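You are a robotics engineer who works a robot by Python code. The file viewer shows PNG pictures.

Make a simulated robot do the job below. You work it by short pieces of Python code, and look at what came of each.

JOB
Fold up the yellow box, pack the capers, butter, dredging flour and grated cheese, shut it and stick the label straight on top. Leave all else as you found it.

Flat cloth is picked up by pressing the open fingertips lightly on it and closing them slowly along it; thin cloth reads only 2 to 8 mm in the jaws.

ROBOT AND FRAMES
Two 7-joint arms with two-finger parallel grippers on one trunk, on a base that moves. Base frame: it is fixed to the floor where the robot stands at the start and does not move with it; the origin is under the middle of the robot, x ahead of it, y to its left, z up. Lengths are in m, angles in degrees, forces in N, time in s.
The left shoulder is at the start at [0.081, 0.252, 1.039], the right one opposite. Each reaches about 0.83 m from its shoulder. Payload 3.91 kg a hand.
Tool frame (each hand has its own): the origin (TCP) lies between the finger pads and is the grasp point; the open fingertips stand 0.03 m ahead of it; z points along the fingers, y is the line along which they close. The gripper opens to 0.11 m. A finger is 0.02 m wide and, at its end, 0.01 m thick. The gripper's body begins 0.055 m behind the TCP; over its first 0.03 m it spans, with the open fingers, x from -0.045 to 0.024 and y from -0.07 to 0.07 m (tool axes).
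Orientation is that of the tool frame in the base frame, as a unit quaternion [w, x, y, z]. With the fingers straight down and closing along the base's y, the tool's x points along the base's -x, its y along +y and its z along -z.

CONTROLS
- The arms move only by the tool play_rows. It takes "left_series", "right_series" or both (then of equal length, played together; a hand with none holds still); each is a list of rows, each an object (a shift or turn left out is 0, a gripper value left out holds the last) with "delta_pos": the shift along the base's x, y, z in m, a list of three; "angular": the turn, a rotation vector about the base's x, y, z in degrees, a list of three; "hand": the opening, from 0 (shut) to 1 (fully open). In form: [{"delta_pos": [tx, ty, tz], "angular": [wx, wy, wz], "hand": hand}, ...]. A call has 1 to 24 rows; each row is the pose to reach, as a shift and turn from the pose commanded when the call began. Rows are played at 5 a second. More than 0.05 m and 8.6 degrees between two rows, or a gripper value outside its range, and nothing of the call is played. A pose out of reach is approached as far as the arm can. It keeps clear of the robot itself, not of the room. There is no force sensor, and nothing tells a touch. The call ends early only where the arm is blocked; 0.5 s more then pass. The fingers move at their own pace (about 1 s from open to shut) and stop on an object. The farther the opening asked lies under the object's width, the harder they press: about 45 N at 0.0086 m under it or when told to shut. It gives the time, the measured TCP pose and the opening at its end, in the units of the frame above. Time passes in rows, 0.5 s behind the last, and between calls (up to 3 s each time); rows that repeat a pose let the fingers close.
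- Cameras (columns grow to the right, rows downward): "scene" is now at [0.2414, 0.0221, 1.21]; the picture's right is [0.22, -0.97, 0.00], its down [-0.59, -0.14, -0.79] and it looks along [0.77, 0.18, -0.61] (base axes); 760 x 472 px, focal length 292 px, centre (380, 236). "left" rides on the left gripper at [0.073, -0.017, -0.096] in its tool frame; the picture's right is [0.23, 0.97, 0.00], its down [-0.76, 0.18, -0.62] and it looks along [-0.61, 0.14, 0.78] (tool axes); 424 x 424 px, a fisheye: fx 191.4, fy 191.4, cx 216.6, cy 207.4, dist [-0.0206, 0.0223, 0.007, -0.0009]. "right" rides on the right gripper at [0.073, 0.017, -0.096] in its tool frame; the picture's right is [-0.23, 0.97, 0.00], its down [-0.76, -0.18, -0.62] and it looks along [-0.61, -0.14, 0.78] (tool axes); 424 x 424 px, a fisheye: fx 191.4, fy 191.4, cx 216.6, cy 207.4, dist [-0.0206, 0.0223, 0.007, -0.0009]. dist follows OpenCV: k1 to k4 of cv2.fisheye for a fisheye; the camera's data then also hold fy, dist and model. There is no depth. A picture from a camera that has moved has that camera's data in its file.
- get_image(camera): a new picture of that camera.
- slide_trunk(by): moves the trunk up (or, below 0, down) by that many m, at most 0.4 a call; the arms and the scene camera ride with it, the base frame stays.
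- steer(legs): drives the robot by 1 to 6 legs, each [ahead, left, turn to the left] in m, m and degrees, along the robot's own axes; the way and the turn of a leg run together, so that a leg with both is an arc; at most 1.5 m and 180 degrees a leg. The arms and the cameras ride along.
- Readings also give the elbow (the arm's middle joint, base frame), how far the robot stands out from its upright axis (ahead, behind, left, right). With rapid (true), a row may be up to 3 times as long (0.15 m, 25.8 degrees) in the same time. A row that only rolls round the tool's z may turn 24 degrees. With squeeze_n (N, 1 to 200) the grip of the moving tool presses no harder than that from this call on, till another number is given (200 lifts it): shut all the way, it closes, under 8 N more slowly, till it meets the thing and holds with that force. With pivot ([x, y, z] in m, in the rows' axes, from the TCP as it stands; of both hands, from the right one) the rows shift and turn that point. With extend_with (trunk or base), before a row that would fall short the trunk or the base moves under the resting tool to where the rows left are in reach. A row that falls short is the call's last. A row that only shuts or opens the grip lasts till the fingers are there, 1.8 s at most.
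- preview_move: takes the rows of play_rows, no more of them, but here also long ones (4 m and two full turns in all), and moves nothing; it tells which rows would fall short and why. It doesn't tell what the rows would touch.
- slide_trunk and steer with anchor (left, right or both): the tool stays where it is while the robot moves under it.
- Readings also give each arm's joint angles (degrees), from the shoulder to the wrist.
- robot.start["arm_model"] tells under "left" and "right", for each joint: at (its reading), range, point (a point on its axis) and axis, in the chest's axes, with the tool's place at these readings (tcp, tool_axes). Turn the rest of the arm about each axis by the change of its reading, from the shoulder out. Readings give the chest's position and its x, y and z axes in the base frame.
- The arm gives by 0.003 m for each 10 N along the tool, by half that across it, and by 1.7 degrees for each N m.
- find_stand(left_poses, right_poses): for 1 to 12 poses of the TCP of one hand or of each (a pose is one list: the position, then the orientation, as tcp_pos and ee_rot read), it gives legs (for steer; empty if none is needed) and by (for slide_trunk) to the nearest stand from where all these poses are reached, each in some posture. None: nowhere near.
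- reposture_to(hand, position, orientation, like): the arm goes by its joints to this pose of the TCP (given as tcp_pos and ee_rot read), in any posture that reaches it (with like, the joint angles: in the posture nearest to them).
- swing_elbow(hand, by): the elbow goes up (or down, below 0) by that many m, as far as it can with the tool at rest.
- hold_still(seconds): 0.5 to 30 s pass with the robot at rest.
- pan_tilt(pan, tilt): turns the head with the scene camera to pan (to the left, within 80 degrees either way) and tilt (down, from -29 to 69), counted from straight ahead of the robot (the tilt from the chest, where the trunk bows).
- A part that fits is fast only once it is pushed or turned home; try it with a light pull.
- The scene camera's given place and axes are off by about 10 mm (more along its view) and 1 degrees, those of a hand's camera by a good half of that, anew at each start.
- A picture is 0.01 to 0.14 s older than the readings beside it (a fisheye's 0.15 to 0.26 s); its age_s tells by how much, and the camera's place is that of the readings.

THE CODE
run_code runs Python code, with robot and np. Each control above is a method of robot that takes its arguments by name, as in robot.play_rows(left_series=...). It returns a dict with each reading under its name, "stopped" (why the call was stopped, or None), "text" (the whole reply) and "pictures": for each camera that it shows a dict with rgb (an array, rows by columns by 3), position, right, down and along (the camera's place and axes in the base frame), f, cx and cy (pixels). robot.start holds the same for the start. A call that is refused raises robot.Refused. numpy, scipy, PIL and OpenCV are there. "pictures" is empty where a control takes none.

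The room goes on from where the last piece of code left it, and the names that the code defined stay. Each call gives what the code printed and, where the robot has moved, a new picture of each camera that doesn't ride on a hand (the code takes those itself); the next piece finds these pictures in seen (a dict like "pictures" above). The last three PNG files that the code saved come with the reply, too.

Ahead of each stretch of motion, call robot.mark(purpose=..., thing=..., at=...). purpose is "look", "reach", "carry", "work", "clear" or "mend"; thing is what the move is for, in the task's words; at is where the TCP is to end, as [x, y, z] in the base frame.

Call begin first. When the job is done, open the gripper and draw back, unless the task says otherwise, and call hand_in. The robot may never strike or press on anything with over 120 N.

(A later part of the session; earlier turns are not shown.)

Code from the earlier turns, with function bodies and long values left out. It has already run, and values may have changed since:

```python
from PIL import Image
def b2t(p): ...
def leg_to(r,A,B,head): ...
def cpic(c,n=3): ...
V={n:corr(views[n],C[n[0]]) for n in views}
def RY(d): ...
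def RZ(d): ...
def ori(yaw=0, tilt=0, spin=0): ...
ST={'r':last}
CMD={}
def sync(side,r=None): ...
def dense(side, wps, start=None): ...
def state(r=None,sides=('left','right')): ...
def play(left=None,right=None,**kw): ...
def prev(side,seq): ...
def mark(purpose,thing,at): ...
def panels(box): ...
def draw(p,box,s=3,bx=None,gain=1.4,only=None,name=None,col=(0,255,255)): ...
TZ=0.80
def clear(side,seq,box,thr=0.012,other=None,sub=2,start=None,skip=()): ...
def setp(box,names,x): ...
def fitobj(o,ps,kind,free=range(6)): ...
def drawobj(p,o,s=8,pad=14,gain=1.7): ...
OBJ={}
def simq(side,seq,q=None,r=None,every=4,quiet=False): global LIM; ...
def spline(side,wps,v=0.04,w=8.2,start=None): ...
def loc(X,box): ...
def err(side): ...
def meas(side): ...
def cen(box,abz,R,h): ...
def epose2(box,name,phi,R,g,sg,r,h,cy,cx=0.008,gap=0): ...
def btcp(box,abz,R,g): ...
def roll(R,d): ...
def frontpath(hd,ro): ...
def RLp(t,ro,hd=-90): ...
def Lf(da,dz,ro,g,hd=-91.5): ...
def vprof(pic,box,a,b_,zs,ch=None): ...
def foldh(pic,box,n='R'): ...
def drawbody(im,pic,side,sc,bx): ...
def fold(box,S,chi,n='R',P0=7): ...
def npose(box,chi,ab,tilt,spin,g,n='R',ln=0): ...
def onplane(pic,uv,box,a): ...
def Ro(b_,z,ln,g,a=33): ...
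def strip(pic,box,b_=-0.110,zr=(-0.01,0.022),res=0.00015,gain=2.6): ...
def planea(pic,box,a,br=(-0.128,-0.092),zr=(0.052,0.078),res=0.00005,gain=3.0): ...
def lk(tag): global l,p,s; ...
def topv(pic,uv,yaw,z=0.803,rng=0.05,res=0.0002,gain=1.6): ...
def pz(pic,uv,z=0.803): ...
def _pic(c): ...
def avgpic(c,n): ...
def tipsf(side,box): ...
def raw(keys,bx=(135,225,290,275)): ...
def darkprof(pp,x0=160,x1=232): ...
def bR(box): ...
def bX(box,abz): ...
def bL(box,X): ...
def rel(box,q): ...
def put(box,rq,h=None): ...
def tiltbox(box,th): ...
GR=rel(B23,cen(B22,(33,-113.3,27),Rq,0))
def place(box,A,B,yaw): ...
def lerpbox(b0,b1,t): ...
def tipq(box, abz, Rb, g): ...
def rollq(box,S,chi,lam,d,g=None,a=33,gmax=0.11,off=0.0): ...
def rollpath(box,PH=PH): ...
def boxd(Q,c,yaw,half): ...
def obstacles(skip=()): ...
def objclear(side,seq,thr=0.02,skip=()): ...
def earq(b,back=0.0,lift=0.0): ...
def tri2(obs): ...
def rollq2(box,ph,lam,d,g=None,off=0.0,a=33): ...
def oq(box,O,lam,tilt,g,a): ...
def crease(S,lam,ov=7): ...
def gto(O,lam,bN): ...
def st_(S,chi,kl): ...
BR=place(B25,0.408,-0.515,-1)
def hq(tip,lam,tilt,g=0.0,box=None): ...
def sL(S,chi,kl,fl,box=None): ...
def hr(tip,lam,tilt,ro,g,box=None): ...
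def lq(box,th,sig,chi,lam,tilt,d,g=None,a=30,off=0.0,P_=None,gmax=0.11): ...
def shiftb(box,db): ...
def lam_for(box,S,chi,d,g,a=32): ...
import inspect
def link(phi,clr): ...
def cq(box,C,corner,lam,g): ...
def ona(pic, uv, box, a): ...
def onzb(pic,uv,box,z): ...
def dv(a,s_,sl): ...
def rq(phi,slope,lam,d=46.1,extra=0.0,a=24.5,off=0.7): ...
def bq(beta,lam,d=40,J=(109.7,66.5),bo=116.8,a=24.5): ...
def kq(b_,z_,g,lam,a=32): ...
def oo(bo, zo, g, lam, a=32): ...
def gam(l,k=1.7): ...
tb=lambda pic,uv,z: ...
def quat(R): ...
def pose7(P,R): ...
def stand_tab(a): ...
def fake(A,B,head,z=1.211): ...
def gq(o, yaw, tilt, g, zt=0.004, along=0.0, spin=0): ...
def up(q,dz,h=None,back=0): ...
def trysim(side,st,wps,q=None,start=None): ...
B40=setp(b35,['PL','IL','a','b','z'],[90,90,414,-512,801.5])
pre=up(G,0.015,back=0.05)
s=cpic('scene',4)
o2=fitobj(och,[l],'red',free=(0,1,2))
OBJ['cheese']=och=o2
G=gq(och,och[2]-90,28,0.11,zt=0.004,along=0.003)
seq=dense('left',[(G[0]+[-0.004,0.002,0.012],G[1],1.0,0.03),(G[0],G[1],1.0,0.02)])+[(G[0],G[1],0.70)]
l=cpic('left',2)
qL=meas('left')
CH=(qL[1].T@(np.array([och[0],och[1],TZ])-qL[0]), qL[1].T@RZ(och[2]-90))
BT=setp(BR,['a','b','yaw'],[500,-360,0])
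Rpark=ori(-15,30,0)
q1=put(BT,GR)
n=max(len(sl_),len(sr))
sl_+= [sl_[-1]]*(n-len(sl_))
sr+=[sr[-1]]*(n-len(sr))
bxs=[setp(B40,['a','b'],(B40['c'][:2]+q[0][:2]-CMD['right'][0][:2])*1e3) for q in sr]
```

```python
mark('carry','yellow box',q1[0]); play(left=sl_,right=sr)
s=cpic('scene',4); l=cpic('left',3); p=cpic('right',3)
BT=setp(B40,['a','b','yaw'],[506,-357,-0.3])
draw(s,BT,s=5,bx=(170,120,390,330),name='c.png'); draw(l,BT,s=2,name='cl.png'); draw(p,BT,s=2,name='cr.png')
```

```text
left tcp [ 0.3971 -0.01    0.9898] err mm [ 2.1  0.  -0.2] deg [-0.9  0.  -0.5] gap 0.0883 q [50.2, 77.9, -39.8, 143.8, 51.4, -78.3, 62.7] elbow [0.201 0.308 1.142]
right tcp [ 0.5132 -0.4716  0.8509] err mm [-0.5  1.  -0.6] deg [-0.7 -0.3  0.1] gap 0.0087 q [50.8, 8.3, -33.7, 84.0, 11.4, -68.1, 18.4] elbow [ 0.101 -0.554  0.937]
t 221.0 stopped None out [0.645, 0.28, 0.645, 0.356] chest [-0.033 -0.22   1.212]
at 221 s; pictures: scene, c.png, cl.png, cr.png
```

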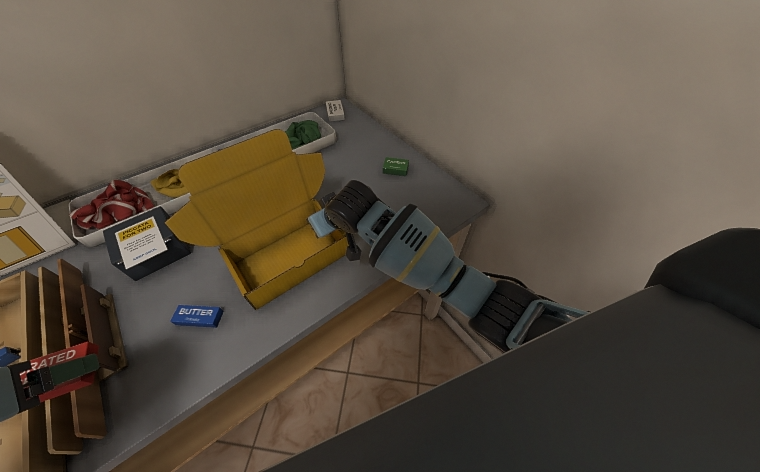

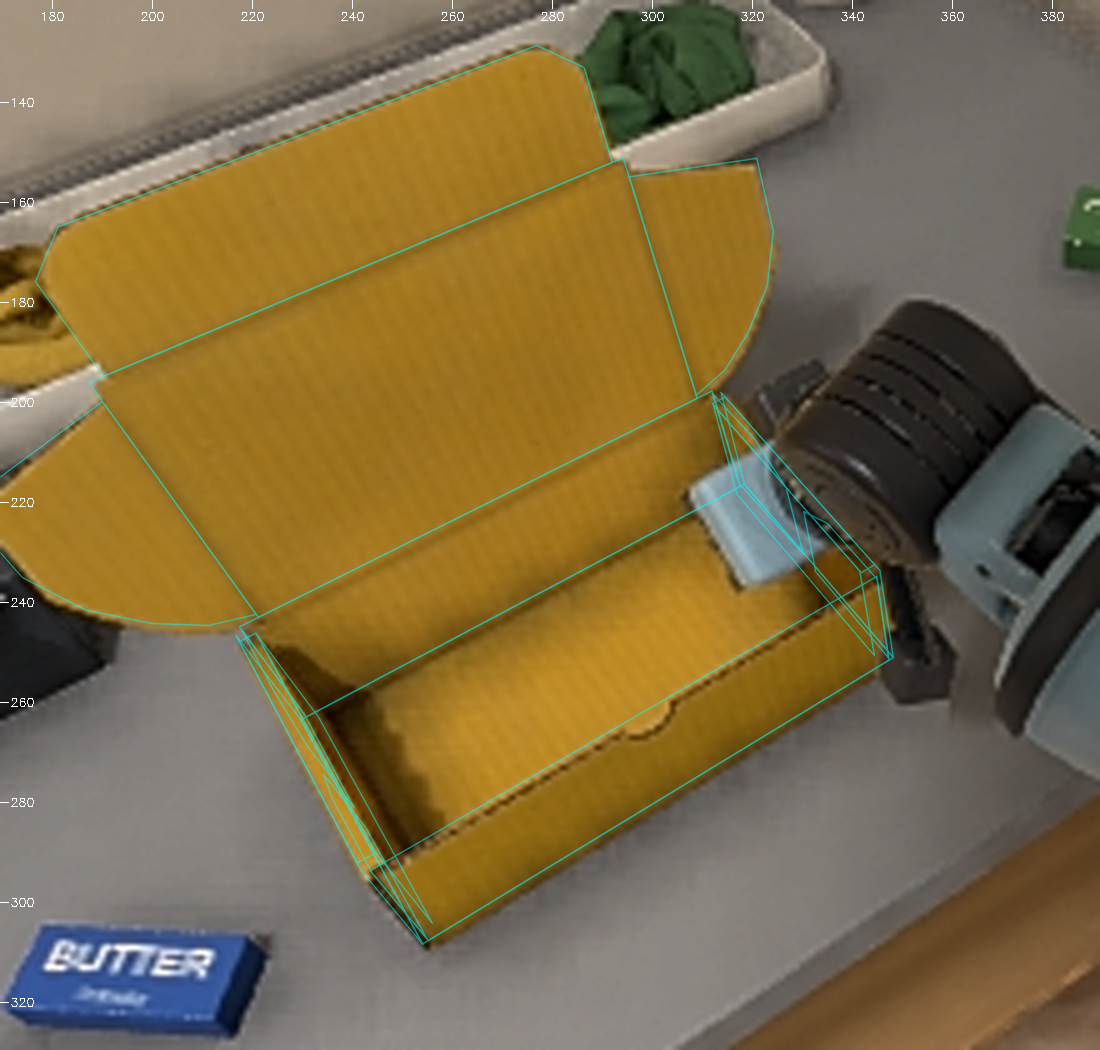

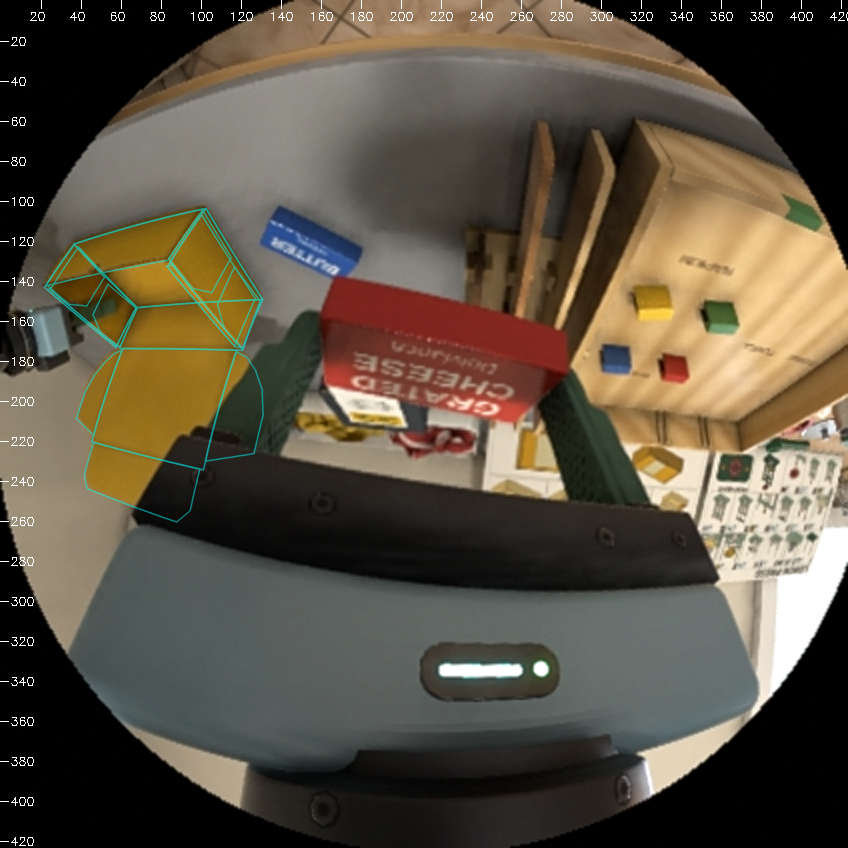

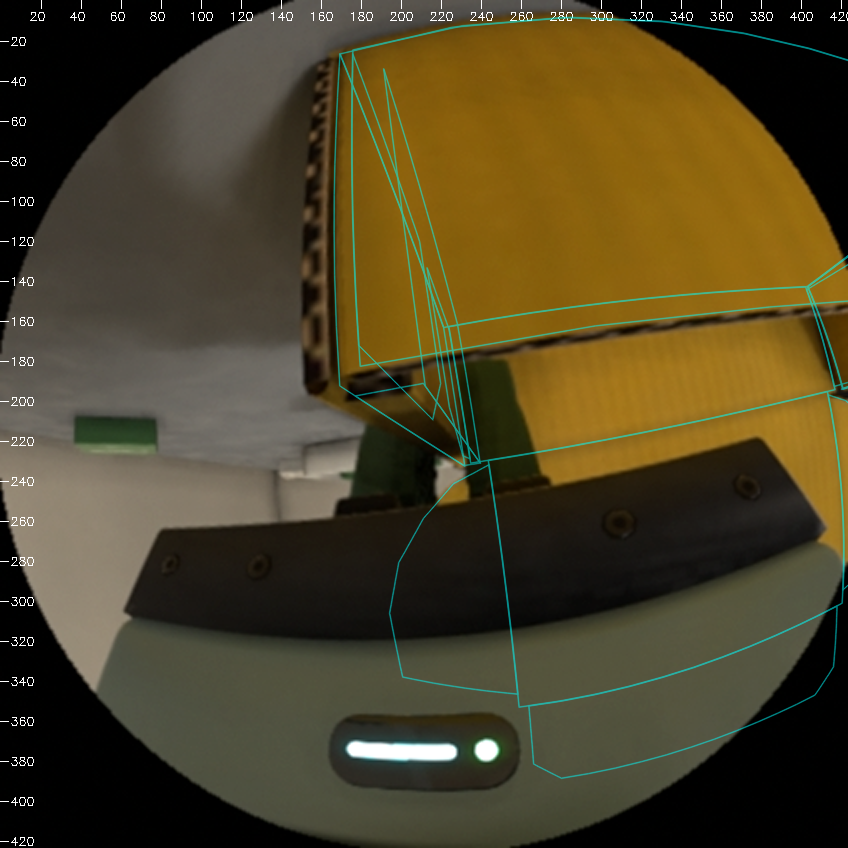

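```python
for P_ in [(-1.2,-0.2,1.0),(-1.5,-0.2,1.0),(-1.9,-0.2,1.0),(-0.3,-1.3,1.0),(-0.3,-1.45,1.0),(-0.3,-1.6,1.0),(1.05,-0.3,1.25),(1.15,-0.3,1.25),(1.25,-0.3,1.25)]:
    v=np.array(P_[:2])-[-0.055,-0.214]; a=robot.find_stand(right_poses=[pose7(P_,ori(np.degrees(np.arctan2(v[1],v[0])),60,0))]); print(P_,stand_tab(a))
BT=setp(B40,['a','b','yaw'],[505,-359,-0.5])
for st in [(0.02,-0.24,8),(0.0,-0.24,12)]:
    print(st)
    wps=[('boxmove',tuple(CMD['right'])),('mid',(np.array([0.50,-0.60,0.93]),ori(-25,30,0),1)),('capers',gq(OBJ['capers'],-49,28,0.09)),('up',up(gq(OBJ['capers'],-49,28,0.09),0.08)),('box',tipq(BT,(30,57,10),ori(0,25,0),0.07)),('butter',gq(OBJ['butter'],48.6,20,0.06)),('box',tipq(BT,(-10,-10,10),ori(0,25,0),0.04)),('mid',(np.array([0.52,-0.58,0.95]),ori(-15,28,0),1)),('mid',(np.array([0.68,-0.63,0.93]),ori(-27,28,0),1))]
    q=trysim('right',st,wps)
    for st2 in [(st[0]+0.2,-0.35,st[2],1.211),(st[0]+0.17,-0.35,st[2],1.12)]:
        print(' ',st2); trysim('right',st2,[('flour',gq(OBJ['flour'],-27,28,0.08,along=-0.005))],q=q)
```

```text
(-1.2, -0.2, 1.0) (array([-0.561, -0.074]), -15.4, 0.0)
(-1.5, -0.2, 1.0) (array([-0.561, -0.074]), -75.4, 0.0)
(-1.9, -0.2, 1.0) (array([-0.055, -0.214]), -15.4, None)
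(-0.3, -1.3, 1.0) (array([-0.115, -0.431]), -15.4, 0.0)
(-0.3, -1.45, 1.0) (array([-0.227, -0.555]), -15.4, 0.0)
(-0.3, -1.6, 1.0) (array([-0.055, -0.214]), -15.4, None)
(1.05, -0.3, 1.25) (array([ 0.202, -0.129]), 44.6, 0.0)
(1.15, -0.3, 1.25) (array([ 0.222, -0.056]), 44.6, 0.0)
(1.25, -0.3, 1.25) (array([-0.055, -0.214]), -15.4, None)
(0.02, -0.24, 8)
boxmove   [ 18.  30. -15. 123.   8. -78.  35.] elb [ 0.15 -0.64  0.91] wr [ 0.39 -0.47  1.  ] d 0.36 e 0.000 0
mid       [  22.   42.    1.  126.   24. -102.   50.] elb [ 0.17 -0.7   0.96] wr [ 0.41 -0.56  1.09] d 0.34 e 0.000 0
capers    [ 35.  39.   0.  85.  16. -85.  52.] elb [ 0.22 -0.68  0.96] wr [ 0.53 -0.67  1.  ] d 0.51 e 0.000 0
up        [ 39.  43.   2.  92.  19. -96.  51.] elb [ 0.24 -0.69  0.98] wr [ 0.53 -0.67  1.08] d 0.49 e 0.000 0
box       [ 42.  14. -38. 105.   7. -97.  48.] elb [ 0.25 -0.53  0.91] wr [ 0.44 -0.3   1.01] d 0.44 e 0.000 0
butter    [ 52.   6. -52.  94.  26. -90.  15.] elb [ 0.3  -0.47  0.94] wr [ 0.44 -0.2   1.01] d 0.48 e 0.000 0
box       [ 33.  25. -34. 119.  11. -98.  48.] elb [ 0.21 -0.59  0.91] wr [ 0.4  -0.37  1.01] d 0.38 e 0.000 0
mid       [  29.   45.   -3.  124.   32. -102.   44.] elb [ 0.2  -0.7   0.98] wr [ 0.43 -0.56  1.12] d 0.35 e 0.000 0
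mid       [ 56.  36. -15.  81.  23. -90.  39.] elb [ 0.31 -0.65  1.01] wr [ 0.6  -0.59  1.1 ] d 0.52 e 0.000 0
  (0.22, -0.35, 8, 1.211)
flour     [ 70.  27. -20.  39.  19. -63.  29.] elb [ 0.57 -0.7   1.04] wr [ 0.87 -0.73  1.  ] d 0.62 e 0.000 0
  (0.19, -0.35, 8, 1.12)
flour     [ 82.  30. -19.  49.  20. -76.  28.] elb [ 0.57 -0.71  0.97] wr [ 0.87 -0.73  1.  ] d 0.61 e 0.000 0
(0.0, -0.24, 12)
boxmove   [ 16.  32. -10. 122.   9. -77.  37.] elb [ 0.15 -0.64  0.92] wr [ 0.39 -0.47  1.  ] d 0.36 e 0.000 0
mid       [  19.   41.    8.  125.   23. -102.   48.] elb [ 0.17 -0.69  0.95] wr [ 0.41 -0.56  1.09] d 0.35 e 0.000 0
capers    [ 32.  39.   7.  83.  15. -84.  50.] elb [ 0.22 -0.67  0.96] wr [ 0.53 -0.67  1.  ] d 0.52 e 0.000 0
up        [ 36.  43.   8.  91.  18. -96.  49.] elb [ 0.24 -0.68  0.98] wr [ 0.53 -0.67  1.08] d 0.49 e 0.000 0
box       [ 40.  15. -33. 105.   7. -97.  46.] elb [ 0.25 -0.52  0.91] wr [ 0.44 -0.3   1.01] d 0.44 e 0.000 0
butter    [ 51.   8. -47.  94.  25. -90.  14.] elb [ 0.29 -0.46  0.93] wr [ 0.44 -0.2   1.01] d 0.48 e 0.000 0
box       [ 31.  25. -28. 118.  11. -97.  46.] elb [ 0.21 -0.59  0.91] wr [ 0.4  -0.37  1.01] d 0.38 e 0.000 0
mid       [  25.   44.    4.  123.   32. -102.   42.] elb [ 0.2  -0.69  0.97] wr [ 0.43 -0.56  1.12] d 0.36 e 0.000 0
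mid       [ 54.  38. -10.  80.  22. -89.  37.] elb [ 0.31 -0.64  1.01] wr [ 0.6  -0.59  1.1 ] d 0.53 e 0.000 0
  (0.2, -0.35, 12, 1.211)
flour     [ 70.  30. -15.  36.  18. -62.  27.] elb [ 0.57 -0.69  1.04] wr [ 0.87 -0.73  1.  ] d 0.63 e 0.000 0
  (0.17, -0.35, 12, 1.12)
flour     [ 82.  33. -15.  46.  19. -75.  26.] elb [ 0.57 -0.7   0.97] wr [ 0.87 -0.73  1.  ] d 0.61 e 0.000 0
at 221 s; pictures: scene
```

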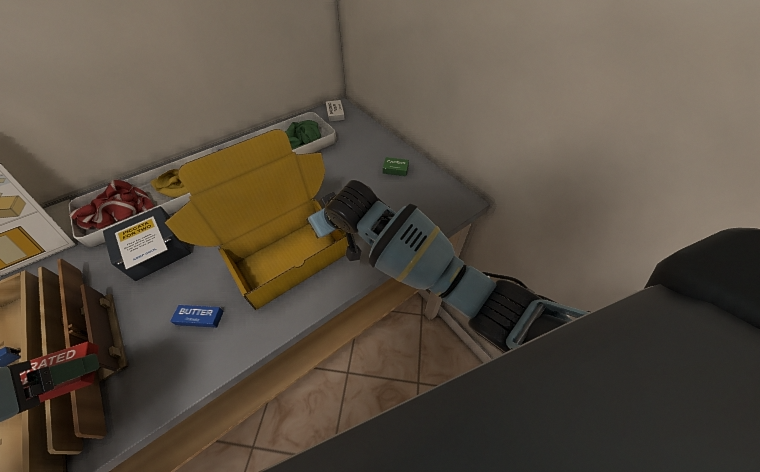

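```python
lg=leg_to(ST['r'],0.01,-0.24,48.6+10); print(lg)
mark('reach','capers',CMD['right'][0])
r=robot.steer(legs=[lg],anchor='right'); ST['r']=r; print(r['stopped'],r['robot x, y, heading'],np.round(b2t(list(r['robot x, y, heading'][:2])+[0]),3))
state(); sync('left'); sync('right'); print(CMD['left'][2],CMD['right'][2])
s=cpic('scene',4); p=cpic('right',3); draw(s,BT,s=2,bx=(100,60,660,420),name='c.png')
```

```text
[0.06653095706547277, -0.023472082908654653, 25.4]
None [0.1825, -0.1535, 57.9] [ 0.006 -0.238  0.   ]
left tcp [0.3329 0.1375 0.9898] err mm [-62.1 147.5  -0.2] deg [-1.  -0.3 25. ] gap 0.0883 q [50.2, 77.8, -39.7, 143.9, 51.3, -78.6, 63.2] elbow [0.024 0.345 1.137]
right tcp [ 0.5108 -0.4753  0.8504] err mm [-3.  -2.7 -1.1] deg [-0.4 -0.1 -0.2] gap 0.0087 q [17.5, 30.9, -12.9, 122.4, 7.9, -77.5, 35.5] elbow [ 0.139 -0.641  0.912]
t 225.2 stopped None out [0.484, 0.28, 0.645, 0.491] chest [ 0.032 -0.235  1.212]
0.8027272727272727 0.07909090909090909
at 225 s; pictures: scene, c.png
```

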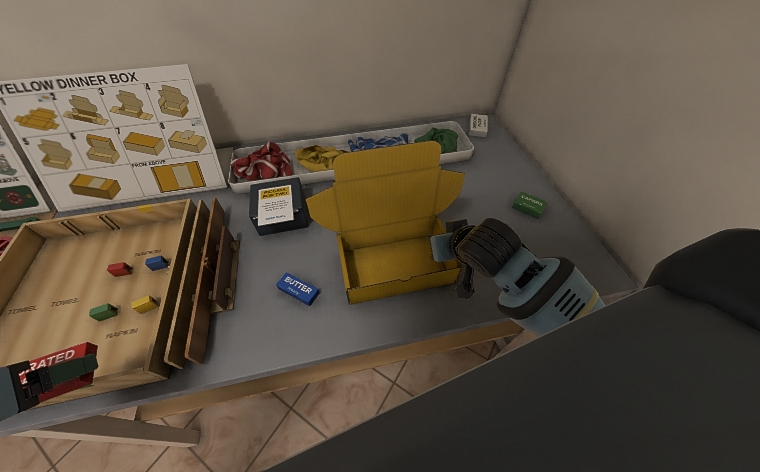

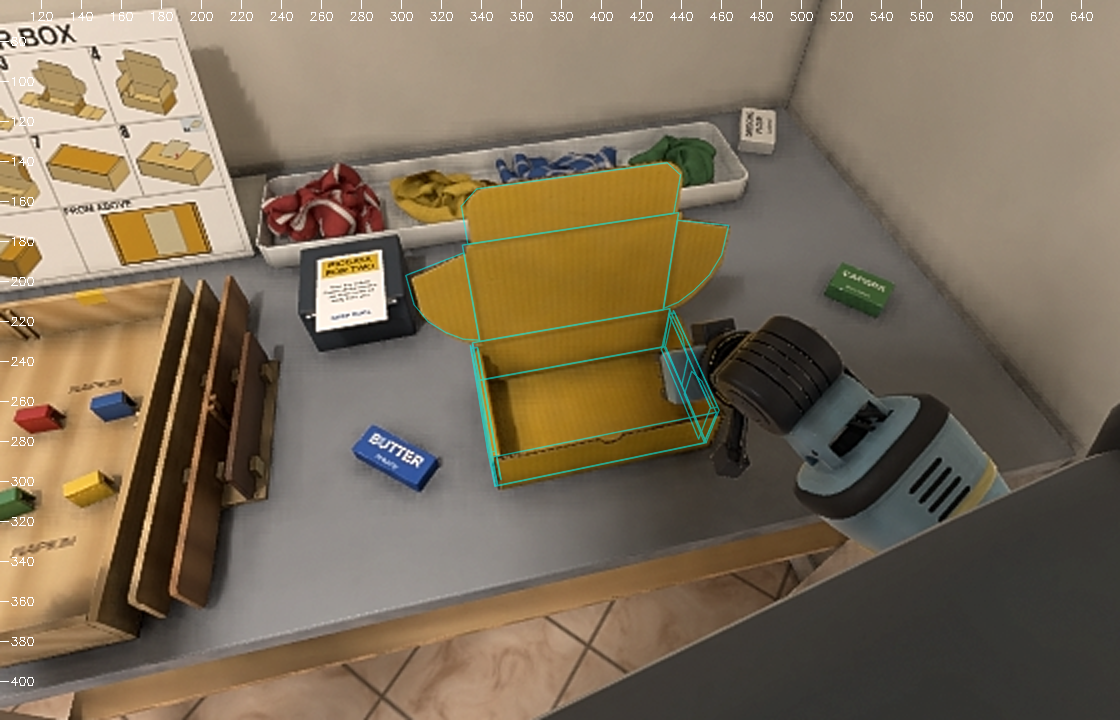

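```python
CMD['left'][2]=0.70; CMD['right'][2]=0.0
s=cpic('scene',10); V['s43']=s
BT=setp(BT,['a','b'],[503,-362])
oc=OBJ['capers']; G=gq(oc,oc[2]-90,28,0.092,along=0.003); pre=up(G,0.02,back=0.045)
P,R,h=CMD['right']
seq=[(P,R,0.2)]+spline('right',[(P+[-0.012,-0.002,0.05],R,0.35),(np.array([0.50,-0.57,0.925]),ori(-22,34,0),0.7),pre],v=0.042,start=(P,R,0.2))
print(len(seq)); clear('right',seq+[G],BT,0.02); objclear('right',seq+[G],0.02); simq('right',seq+[G]); prev('right',seq+[G])
```

```text
10
0 [ 0.511 -0.475  0.85 ] body:FR 11 body:SR 8 body:PR 8 body:IR 8 f+:base 18 f+:FR 4 f+:KR 4 f+:SR 6 f+:PR -1 f+:IR -1 f-:base 18 f-:FR 4 f-:KR 4 f-:SR 2 f-:PR 2 f-:IR 9
1 [ 0.5   -0.476  0.892] f+:FR 15 f+:KR 12 f+:SR 14 f+:PR 7 f+:IR 7 f-:FR 17 f-:KR 13 f-:SR 11 f-:PR 11 f-:IR 18
2 [ 0.499 -0.486  0.909] f+:KR 19 f+:SR 15 f+:PR 8 f+:IR 8
3 [ 0.499 -0.517  0.919] f+:SR 15 f+:PR 15 f+:IR 15
10 [ 0.591 -0.741  0.835] f+:table 4 f-:table 4
obj 10 [ 0.591 -0.741  0.835] f+:capers 13 f-:capers 13
3 [ 0.499 -0.517  0.919] [ 22.  32.  -5. 130.  12. -96.  40.] elbow [ 0.16 -0.65  0.92] wrist [ 0.39 -0.49  1.07] 
7 [ 0.529 -0.655  0.917] [  26.   35.    9.  114.   15. -101.   46.] elbow [ 0.18 -0.66  0.94] wrist [ 0.45 -0.6   1.08] 
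10 [ 0.591 -0.741  0.835] [ 36.  34.   7.  82.  11. -85.  46.] elbow [ 0.23 -0.65  0.95] wrist [ 0.53 -0.67  1.  ] 
elbow most right -0.662
every row is in reach
at 225 s; pictures: scene
```

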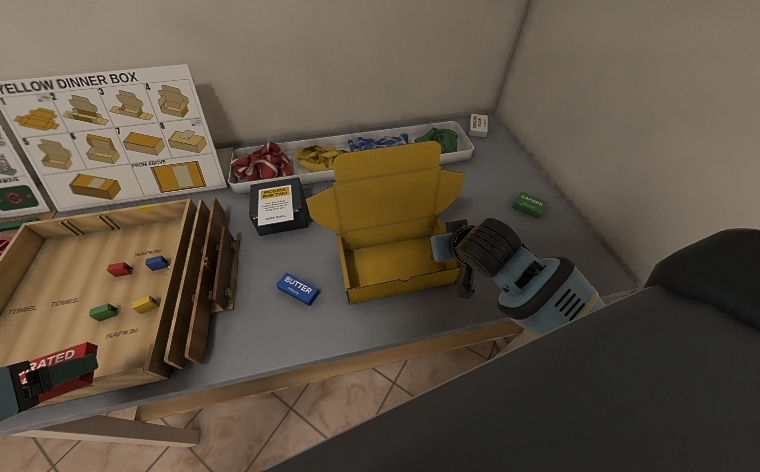

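```python
seq=[(P,R,0.2)]+spline('right',[(P+[-0.014,-0.002,0.056],R,0.33),(np.array([0.50,-0.57,0.927]),ori(-22,34,0),0.7),pre],v=0.042,start=(P,R,0.2))
mark('reach','capers',G[0]); play(right=seq)
p=cpic('right',8); V['cp_r']=p; s=cpic('scene',6); V['s44']=s
o2=fitobj(oc,[p],'green',free=(0,1,2)); o3=fitobj(o2,[p,V['cap_r'],V['rc']],'green')
Image.fromarray(np.hstack([drawobj(p,oc,s=5),drawobj(p,o2,s=5),drawobj(p,o3,s=5)])).save('c.png'); draw(s,BT,s=5,bx=(290,130,490,320),name='c2.png'); draw(p,BT,s=2,name='c3.png')
```

```text
right tcp [ 0.5796 -0.7273  0.896 ] err mm [ 2.7 -2.5  1.1] deg [-0.   0.4  0.2] gap 0.0911 q [36.2, 36.2, 8.6, 92.8, 12.3, -96.4, 46.4] elbow [ 0.228 -0.663  0.958]
t 227.9 stopped None out [0.541, 0.28, 0.645, 0.622] chest [ 0.032 -0.235  1.211]
green [ 0.5964 -0.75   41.1384  0.0669  0.0452  0.0201] 244.1
green [ 0.5967 -0.75   41.2819  0.0672  0.0466  0.0209] 482.2
at 228 s; pictures: scene, c.png, c2.png, c3.png
```

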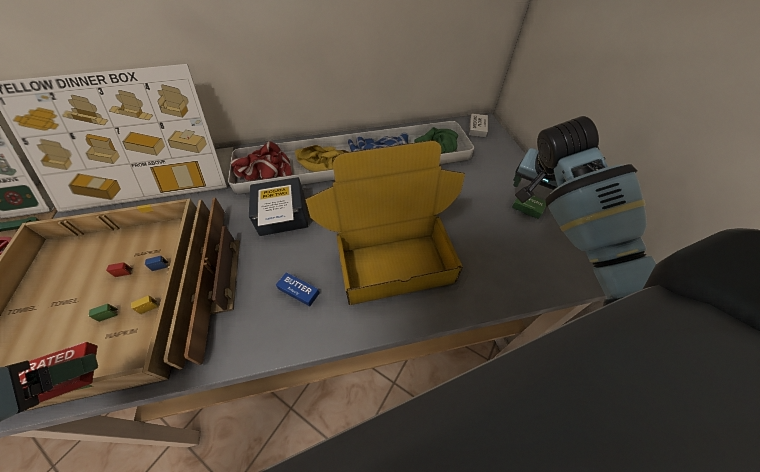

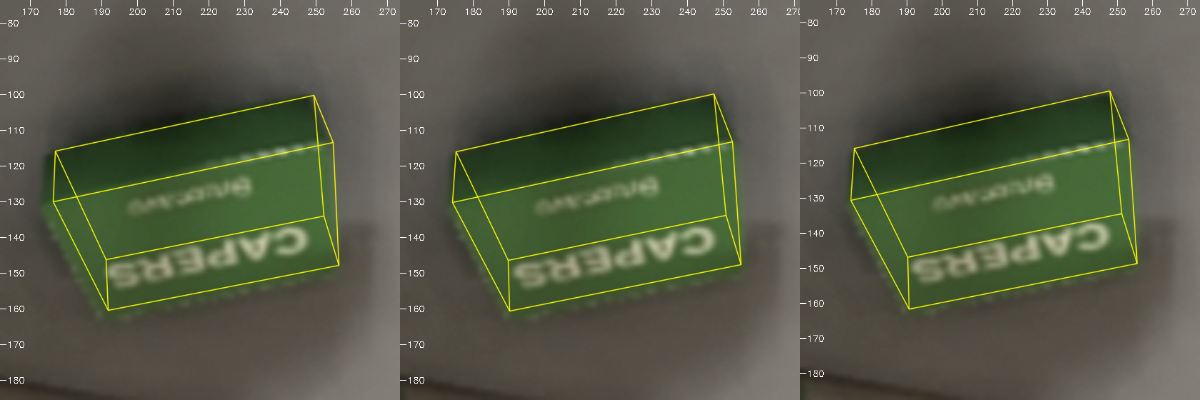

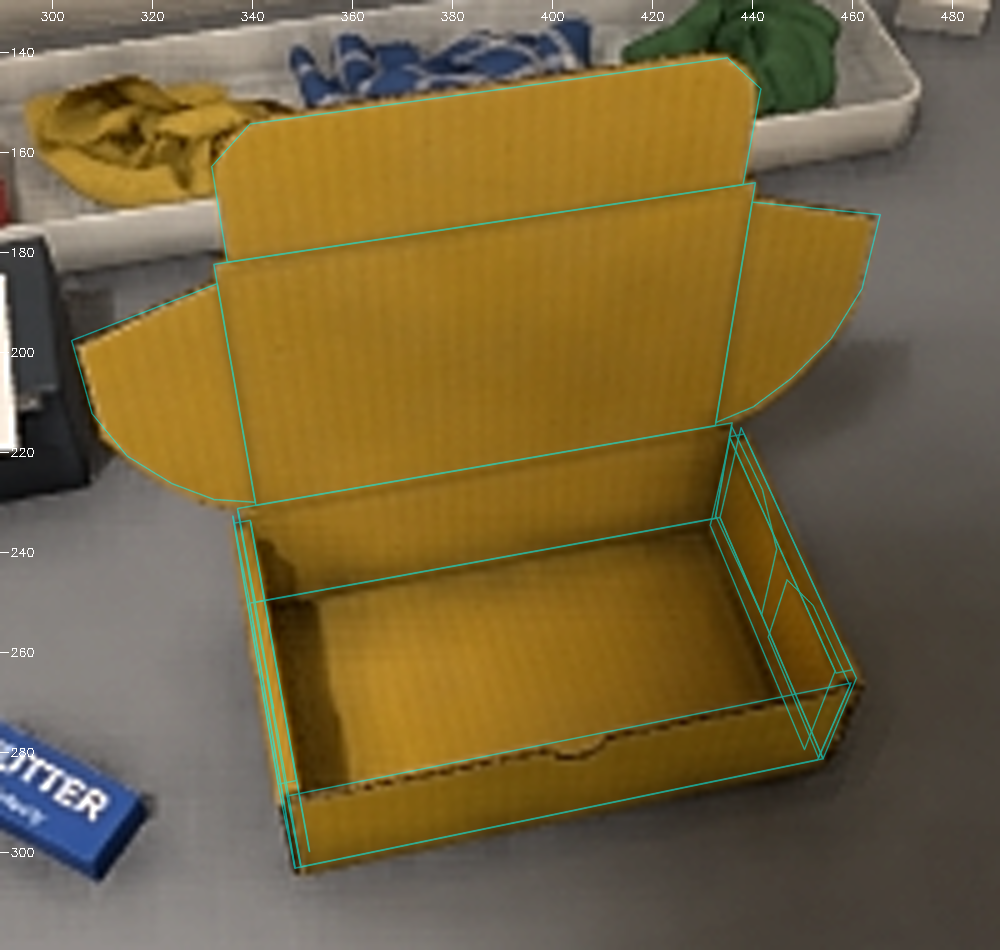

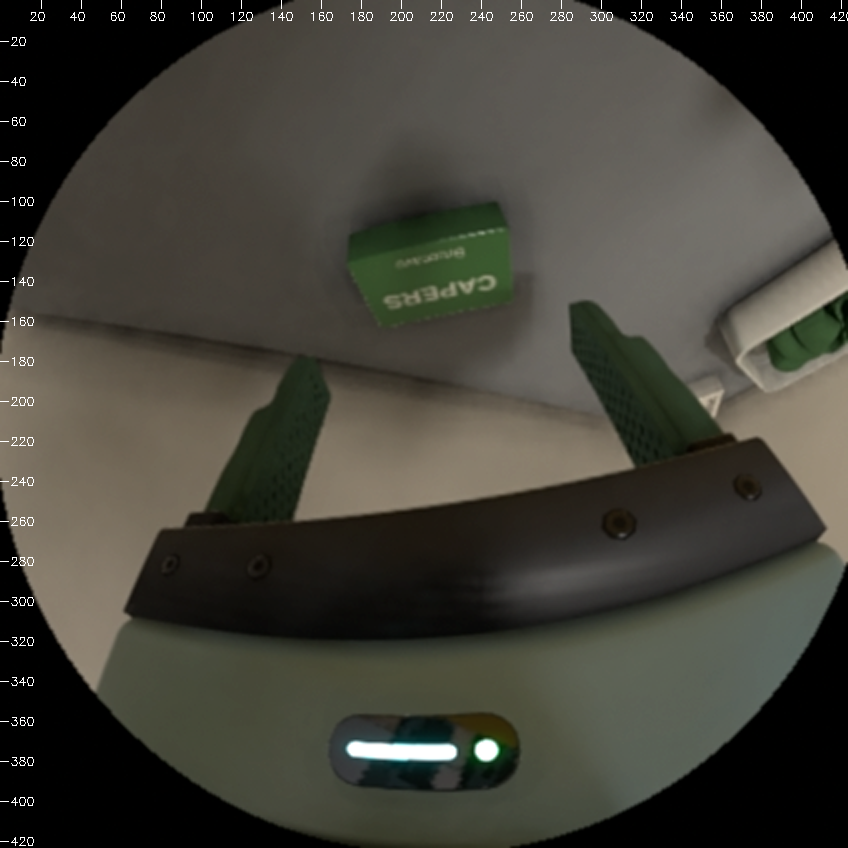

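```python
h=CMD['right'][2]; sync('right'); CMD['right'][2]=h
OBJ['capers']=oc=o3; G=gq(oc,oc[2]-90,28,0.092,zt=0.004,along=0.003)
seq=dense('right',[(G[0]-G[1][:,2]*0.012,G[1],G[2],0.03),(G[0],G[1],G[2],0.02)])+[(G[0],G[1],0.5)]
mark('reach','capers',G[0]); play(right=seq,squeeze_n=20)
def held(side,o,yaw):
    q=meas(side); return (q[1].T@(np.array([o[0],o[1],TZ])-q[0]),q[1].T@RZ(yaw))
def placeq(Hd,box,a,b,z,h,yaw=0,pitch=0):
    R=bR(box)@RZ(yaw)@RY(pitch)@Hd[1].T; return (bX(box,(a,b,z))-R@Hd[0],R,h)
HC=held('right',oc,oc[2]-90); HC[0][1]=0; print(HC[0])
BT=setp(BT,['a','b','yaw'],[500,-363,-0.5]); cap0=OBJ.pop('capers')
Pq=placeq(HC,BT,35,53,1.8,0.5)
seq=spline('right',[(G[0]+[-0.01,0.012,0.045],G[1],0.5),(np.array([0.50,-0.56,0.935]),ori(-22,28,0),0.5),(np.array([0.495,-0.40,0.94]),ori(-5,28,0),0.5),(Pq[0]+[-0.008,-0.003,0.075],Pq[1],0.5)],v=0.044)
full=[(q[0],q[1],0.62) for q in seq]+[(Pq[0],Pq[1],0.66)]
print(len(seq)); clear('right',full,BT,0.015,start=(G[0],G[1],0.62)); simq('right',full); prev('right',full)
```

```text
right tcp [ 0.588  -0.7386  0.8355] err mm [-1.4  3.1  0.3] deg [ 0.1 -0.3 -0.3] gap 0.0694 q [34.8, 34.1, 7.8, 83.8, 10.3, -85.3, 46.3] elbow [ 0.226 -0.652  0.948]
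t 230.3 stopped None out [0.539, 0.28, 0.645, 0.63] chest [ 0.032 -0.235  1.211]
[0.0041 0.     0.038 ]
12
12 [ 0.521 -0.31   0.839] f+:KL 8 f+:SL 10 f+:PL 3 f+:IL 3 body:FL 11 body:SL 7 body:PL 7 body:IL 7 f+:base 5 f+:FL 10 f+:table 8 f-:base 4 f-:table 7
3 [ 0.524 -0.639  0.923] [  26.   41.    4.  116.   23. -102.   49.] elbow [ 0.19 -0.69  0.96] wrist [ 0.45 -0.59  1.09] 
7 [ 0.496 -0.473  0.939] [  45.   49.  -33.  128.   33. -102.   67.] elbow [ 0.25 -0.7   1.01] wrist [ 0.41 -0.45  1.11] 
11 [ 0.513 -0.313  0.914] [ 64.  32. -60. 116.  29. -99.  72.] elbow [ 0.33 -0.6   1.01] wrist [ 0.42 -0.31  1.08] 
12 [ 0.521 -0.31   0.839] [ 59.  31. -63. 107.  23. -89.  72.] elbow [ 0.32 -0.6   0.99] wrist [ 0.43 -0.31  1.01] 
elbow most right -0.712
every row is in reach
at 230 s; pictures: scene
```

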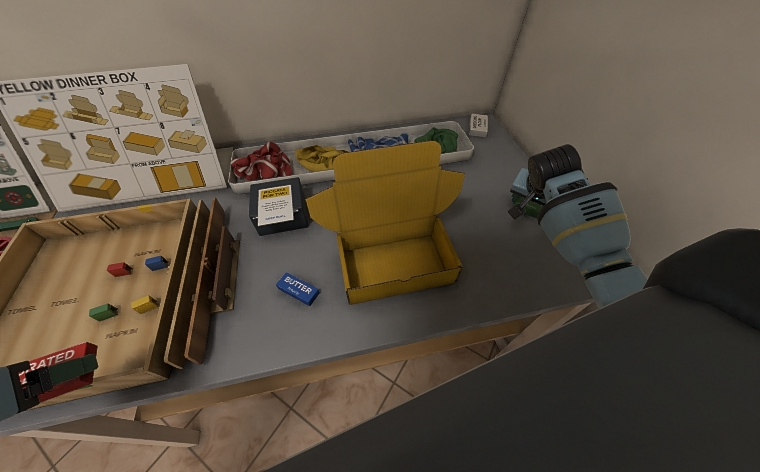

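```python
Pq=placeq(HC,BT,35,52,1.8,0.5)
seq=spline('right',[(G[0]+[-0.01,0.012,0.045],ori(-47,30,0),0.5),(np.array([0.51,-0.56,0.93]),ori(-22,37,0),0.5),(np.array([0.50,-0.42,0.935]),ori(-6,35,0),0.5),(Pq[0]+[-0.008,-0.003,0.06],Pq[1],0.5)],v=0.044)
clear('right',[(q[0],q[1],0.63) for q in seq],BT,0.02,start=(G[0],G[1],0.63)); simq('right',seq)
print([round(float((q[0]+q[1]@HC[0])[2]),3) for q in seq])
mark('carry','capers',Pq[0]); play(right=seq)
p=cpic('right',4); s=cpic('scene',3); draw(p,BT,s=2,name='c.png',gain=1.6)
```

```text
11 [ 0.513 -0.314  0.899] f+:KL 19 f+:PL 13 f+:IL 13
3 [ 0.532 -0.637  0.92 ] [ 24.  35.   7. 117.  13. -98.  44.] elbow [ 0.18 -0.66  0.94] wrist [ 0.44 -0.58  1.08] 
7 [ 0.502 -0.471  0.934] [  33.   38.  -21.  130.   15. -102.   54.] elbow [ 0.22 -0.66  0.95] wrist [ 0.39 -0.45  1.09] 
11 [ 0.513 -0.314  0.899] [  57.   29.  -53.  115.   23. -100.   66.] elbow [ 0.31 -0.59  0.98] wrist [ 0.42 -0.31  1.07] 
elbow most right -0.665
[0.841, 0.86, 0.875, 0.886, 0.894, 0.898, 0.9, 0.901, 0.901, 0.897, 0.883, 0.863]
right tcp [ 0.5104 -0.3126  0.8968] err mm [-2.8  1.6 -2. ] deg [-0.1 -0.5 -0.5] gap 0.0694 q [40.5, 12.3, -31.3, 115.1, 3.1, -105.6, 42.7] elbow [ 0.244 -0.511  0.908]
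t 233.3 stopped None out [0.512, 0.28, 0.644, 0.376] chest [ 0.032 -0.236  1.212]
at 233 s; pictures: scene, c.png
```

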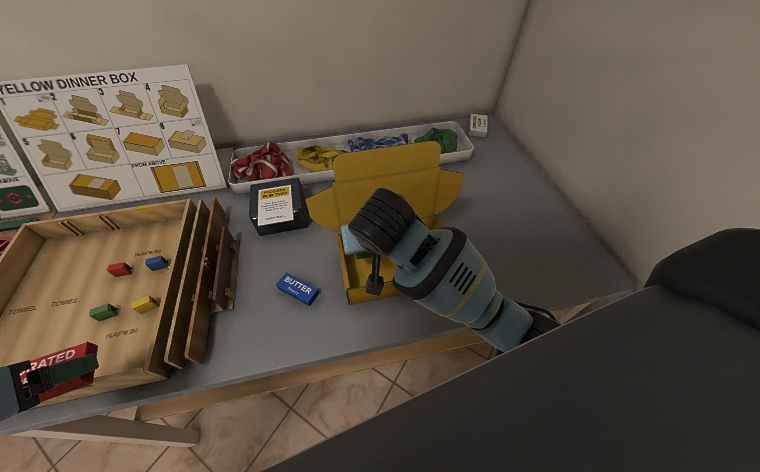

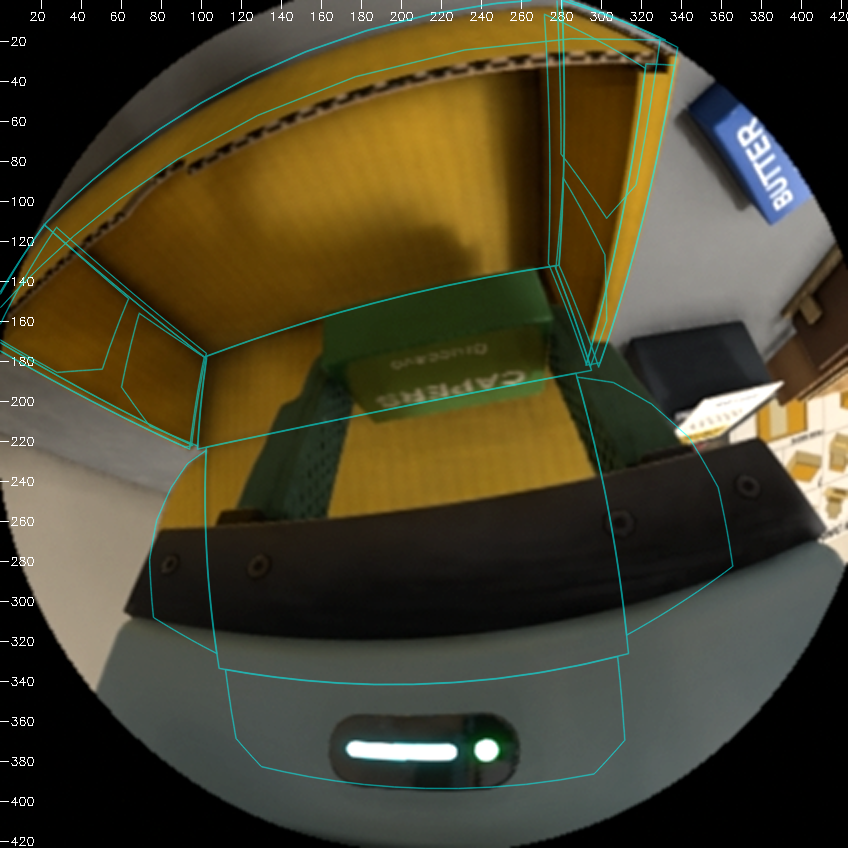

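```python
CMD['right'][0]=CMD['right'][0]+np.array([-0.0022,0.0018,-0.0012])
BT=setp(BT,['a'],[502.5]); Pq=placeq(HC,BT,35,52,1.9,0.5)
seq=dense('right',[(Pq[0]+[-0.002,0,0.012],Pq[1],0.5,0.028),(Pq[0],Pq[1],0.5,0.02)])+[(Pq[0],Pq[1],0.69)]
mark('carry','capers',Pq[0]); play(right=seq)
ob=OBJ['butter']; G=gq(ob,ob[2],26,0.06,along=0.003); pre=up(G,0.025,back=0.035)
seq=spline('right',[(Pq[0]+[-0.012,-0.003,0.065],Pq[1],0.69),(np.array([0.485,-0.25,0.925]),ori(22,30,0),0.6),pre],v=0.042)
print(len(seq)); clear('right',seq+[G],BT,0.015,other=CMD['left']); objclear('right',seq+[G],0.02); simq('right',seq+[G]); prev('right',seq+[G])
```

```text
right tcp [ 0.5241 -0.313   0.8381] err mm [ 0.4 -1.8 -0.8] deg [ 0.2 -0.4 -0.5] gap 0.0756 q [37.2, 12.8, -31.9, 107.1, 1.6, -94.4, 43.2] elbow [ 0.227 -0.517  0.901]
t 235.2 stopped None out [0.526, 0.28, 0.645, 0.379] chest [ 0.032 -0.235  1.212]
8
0 [ 0.517 -0.314  0.886] f+:KL 9 f+:SL 11 f+:PL 4 f+:IL 4
1 [ 0.509 -0.313  0.908] f+:PL 9 f+:IL 9
2 [ 0.499 -0.294  0.918] f+:PL 13 f+:IL 13
8 [ 0.482 -0.155  0.835] body:SL 12 body:PL 12 f+:table 4 f-:table 4
obj 8 [ 0.482 -0.155  0.835] f+:butter 13 f-:butter 13
3 [ 0.489 -0.265  0.924] [ 58.  26. -53. 119.  25. -99.  53.] elbow [ 0.32 -0.57  0.98] wrist [ 0.4  -0.29  1.09] 
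7 [ 0.471 -0.166  0.892] [ 63.  17. -61. 106.  36. -86.  29.] elbow [ 0.34 -0.52  0.98] wrist [ 0.42 -0.23  1.06] 
8 [ 0.482 -0.155  0.835] [ 60.  15. -64.  97.  33. -78.  26.] elbow [ 0.32 -0.51  0.97] wrist [ 0.43 -0.22  1.01] 
elbow most right -0.584
every row is in reach
at 235 s; pictures: scene
```

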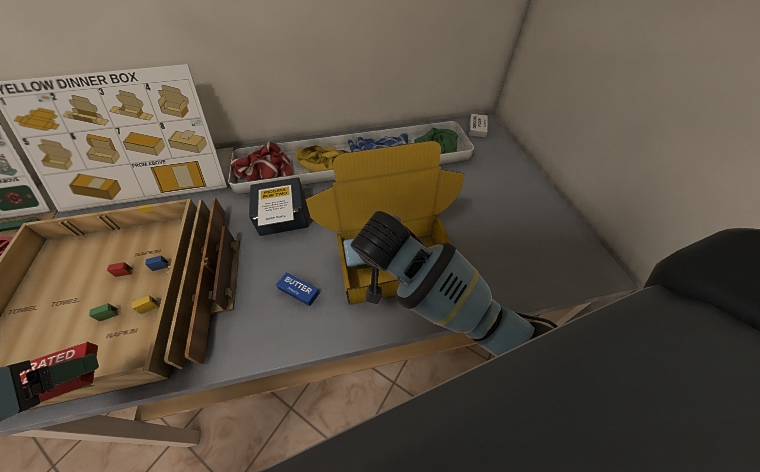

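```python
seq=spline('right',[(Pq[0]+[-0.014,-0.003,0.072],Pq[1],0.69),(np.array([0.485,-0.25,0.928]),ori(22,30,0),0.6),pre],v=0.042)
mark('reach','butter',G[0]); play(right=seq)
p=cpic('right',8); V['bu_r']=p; s=cpic('scene',4)
o2=fitobj(ob,[p],'blue',free=(0,1,2))
Image.fromarray(np.hstack([drawobj(p,ob,s=5),drawobj(p,o2,s=5)])).save('c.png'); draw(p,BT,s=2,name='c3.png')
```

```text
right tcp [ 0.4705 -0.1643  0.8929] err mm [-0.8  2.   1.1] deg [ 0.1 -0.1 -0.4] gap 0.0598 q [49.0, 6.8, -43.9, 106.1, 22.7, -95.6, 13.2] elbow [ 0.278 -0.468  0.93 ]
t 237.8 stopped None out [0.509, 0.28, 0.645, 0.34] chest [ 0.032 -0.235  1.212]
blue [ 0.4916 -0.1467 48.5181  0.082   0.0333  0.0211] 112.3
at 238 s; pictures: scene, c.png, c3.png
```

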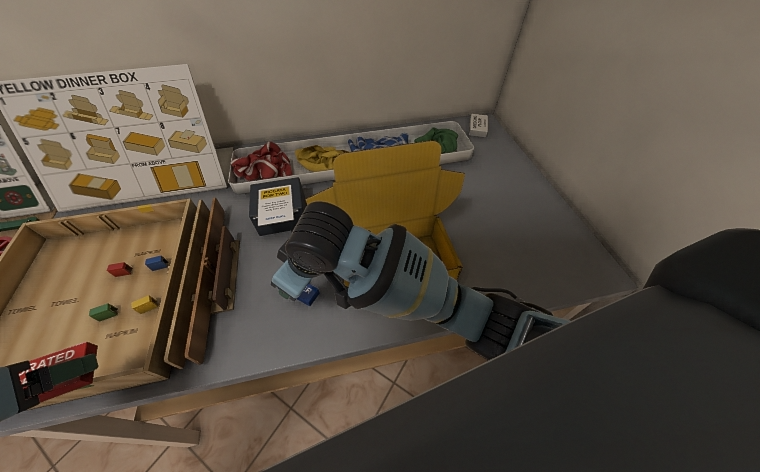

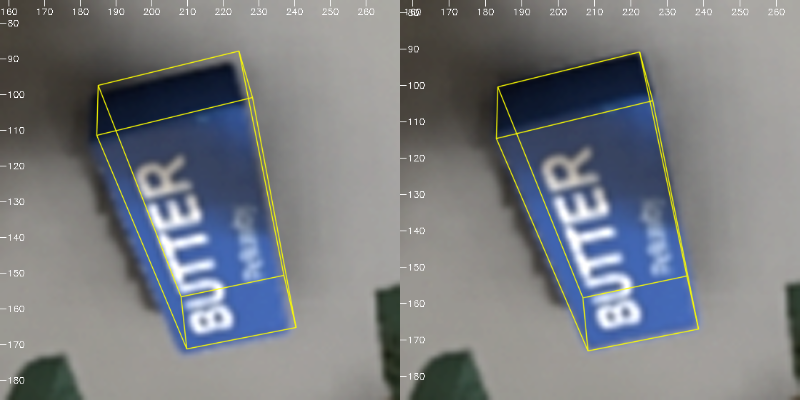

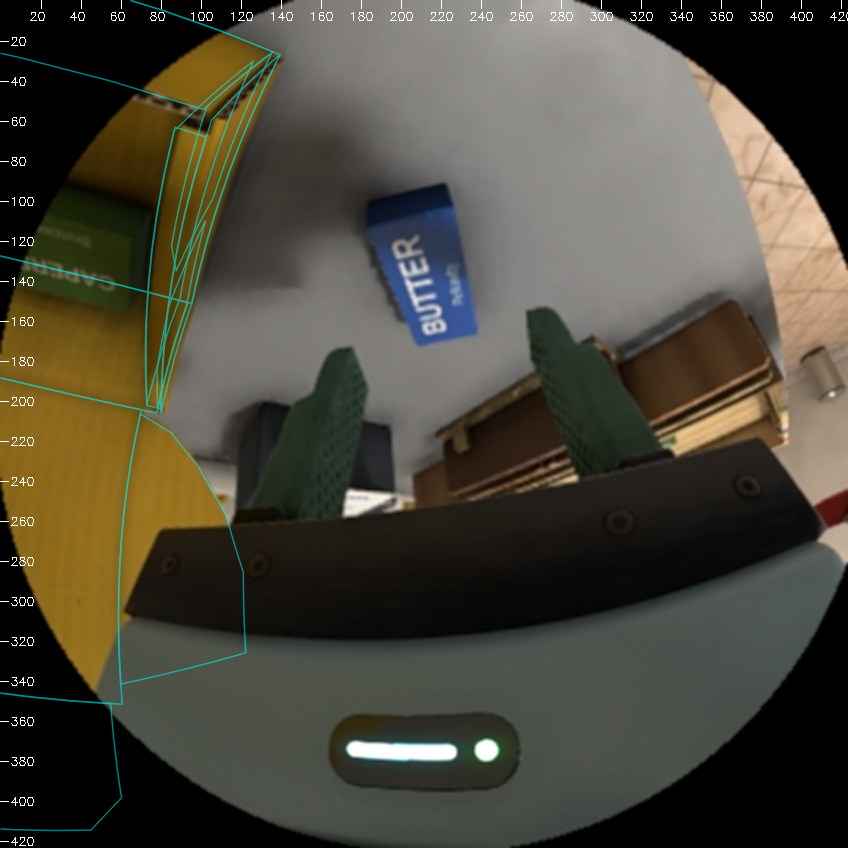

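```python
OBJ['butter']=ob=o2; ob[0]-=0.001; G=gq(ob,ob[2],26,0.06,zt=0.004,along=-0.004)
seq=dense('right',[(G[0]-G[1][:,2]*0.012,G[1],G[2],0.03),(G[0],G[1],G[2],0.02)])+[(G[0],G[1],0.2)]
clear('right',seq,BT,0.012)
mark('reach','butter',G[0]); play(right=seq,squeeze_n=20)
HB=held('right',ob,ob[2]); HB[0][1]=0; print(HB[0]); but0=OBJ.pop('butter')
Pq=placeq(HB,BT,-2,-8,1.9,0.2)
seq=spline('right',[(G[0]+[-0.005,-0.005,0.048],ori(46,28,0),0.2),(np.array([0.48,-0.24,0.93]),ori(24,33,0),0.2),(np.array([0.478,-0.335,0.925]),ori(5,31,0),0.2),(Pq[0]+[-0.002,0.002,0.055],Pq[1],0.2)],v=0.044)
hg=meas('right')[2]
clear('right',[(q[0],q[1],hg) for q in seq]+[(Pq[0],Pq[1],hg)],BT,0.015,start=(G[0],G[1],hg)); simq('right',seq)
for q in seq: print(np.round([loc(q[0]+q[1]@(HB[0]+HB[1]@np.array([x,0,0])),BT)*1e3 for x in (-0.041,0.041)]).tolist())
```

```text
2 [ 0.479 -0.16   0.835] body:SL 8 body:PL 8 f+:table 4 f-:table 4
3 [ 0.479 -0.16   0.835] body:SL 8 body:PL 8 f+:table 4 f-:table 4
right tcp [ 0.4794 -0.1597  0.836 ] err mm [ 0.2 -0.1  0.7] deg [ 0.3 -0.2 -0.4] gap 0.0344 q [46.1, 7.0, -45.5, 98.5, 20.5, -85.9, 11.0] elbow [ 0.265 -0.473  0.92 ]
t 240.5 stopped None out [0.51, 0.28, 0.645, 0.338] chest [ 0.032 -0.235  1.212]
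[0.0007 0.     0.0399]
Traceback (most recent call last):
  File "code249", line 9, in <module>
    clear('right',[(q[0],q[1],hg) for q in seq]+[(Pq[0],Pq[1],hg)],BT,0.015,start=(G[0],G[1],hg)); simq('right',seq)
    ~~~~~^^^^^^^^^^^^^^^^^^^^^^^^^^^^^^^^^^^^^^^^^^^^^^^^^^^^^^^^^^^^^^^^^^^^^^^^^^^^^^^^^^^^^^^^
  File "code25", line 63, in clear
    bx=box[i] if isinstance(box,list) else box; pn=panels(bx); res={}
                                                   ~~~~~~^^^^
  File "code25", line 11, in panels
    out['base']=(M,[(-HA,-HB),(HA,-HB),(HA,HB),(-HA,HB)])
                         ^^^
TypeError: bad operand type for unary -: 'tuple'
at 241 s; pictures: scene
```

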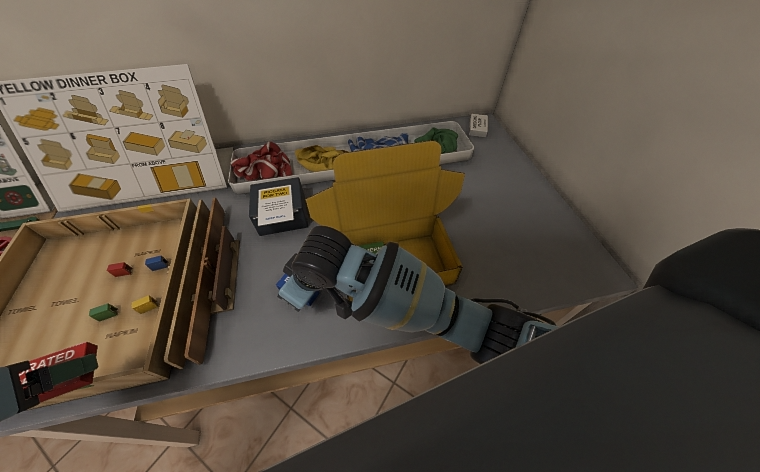

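```python
HBU=HB; HB=0.1155
clear('right',[(q[0],q[1],hg) for q in seq]+[(Pq[0],Pq[1],hg)],BT,0.015,start=(G[0],G[1],hg)); simq('right',seq)
for q in seq: print(np.round([loc(q[0]+q[1]@(HBU[0]+HBU[1]@np.array([x,0,0])),BT)*1e3 for x in (-0.041,0.041)]).tolist())
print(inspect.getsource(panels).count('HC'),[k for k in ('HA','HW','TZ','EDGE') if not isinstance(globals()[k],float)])
```

```text
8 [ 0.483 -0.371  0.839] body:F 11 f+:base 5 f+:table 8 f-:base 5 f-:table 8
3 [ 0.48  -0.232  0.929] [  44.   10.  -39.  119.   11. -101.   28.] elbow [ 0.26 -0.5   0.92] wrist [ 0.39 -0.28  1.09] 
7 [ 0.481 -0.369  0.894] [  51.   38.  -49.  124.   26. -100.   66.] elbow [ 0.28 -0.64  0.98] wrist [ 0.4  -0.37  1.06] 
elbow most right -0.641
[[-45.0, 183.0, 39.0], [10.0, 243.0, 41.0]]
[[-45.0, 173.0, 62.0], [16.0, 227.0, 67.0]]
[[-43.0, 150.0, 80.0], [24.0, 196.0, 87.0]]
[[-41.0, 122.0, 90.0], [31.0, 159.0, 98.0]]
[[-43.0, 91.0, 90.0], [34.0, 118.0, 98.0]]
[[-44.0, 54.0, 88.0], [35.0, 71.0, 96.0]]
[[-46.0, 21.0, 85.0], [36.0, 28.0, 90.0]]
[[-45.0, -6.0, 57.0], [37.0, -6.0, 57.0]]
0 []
at 241 s; pictures: none, as the robot has not moved
```

```python
mark('carry','butter',Pq[0]); play(right=seq)
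p=cpic('right',6); s=cpic('scene',3)
cin=np.array([*bX(BT,(35,50,0))[:2],BT['yaw']+90,0.0705,0.0466,0.0209]); TZ0=TZ; TZ=0.8028
cin2=fitobj(cin,[p,V['bu_r']],'green',free=(0,1,2)); im=np.hstack([drawobj(p,cin2,s=5),drawobj(V['bu_r'],cin2,s=5)]); TZ=TZ0
print(np.round(loc(np.array([cin2[0],cin2[1],0.8]),BT)*1e3,1))
Image.fromarray(im).save('c.png'); draw(p,BT,s=2,name='c3.png',gain=1.7)
```

```text
right tcp [ 0.4813 -0.3682  0.8944] err mm [-0.   0.5 -0. ] deg [ 0.  -0.4 -0.3] gap 0.0344 q [33.4, 18.3, -25.0, 124.0, 7.3, -107.3, 40.1] elbow [ 0.212 -0.556  0.904]
t 242.7 stopped None out [0.471, 0.28, 0.645, 0.415] chest [ 0.032 -0.235  1.212]
green [ 0.5388 -0.3138 90.2035  0.0705  0.0466  0.0209] 2010.8
[35.9 49.5 -1.5]
at 243 s; pictures: scene, c.png, c3.png
```

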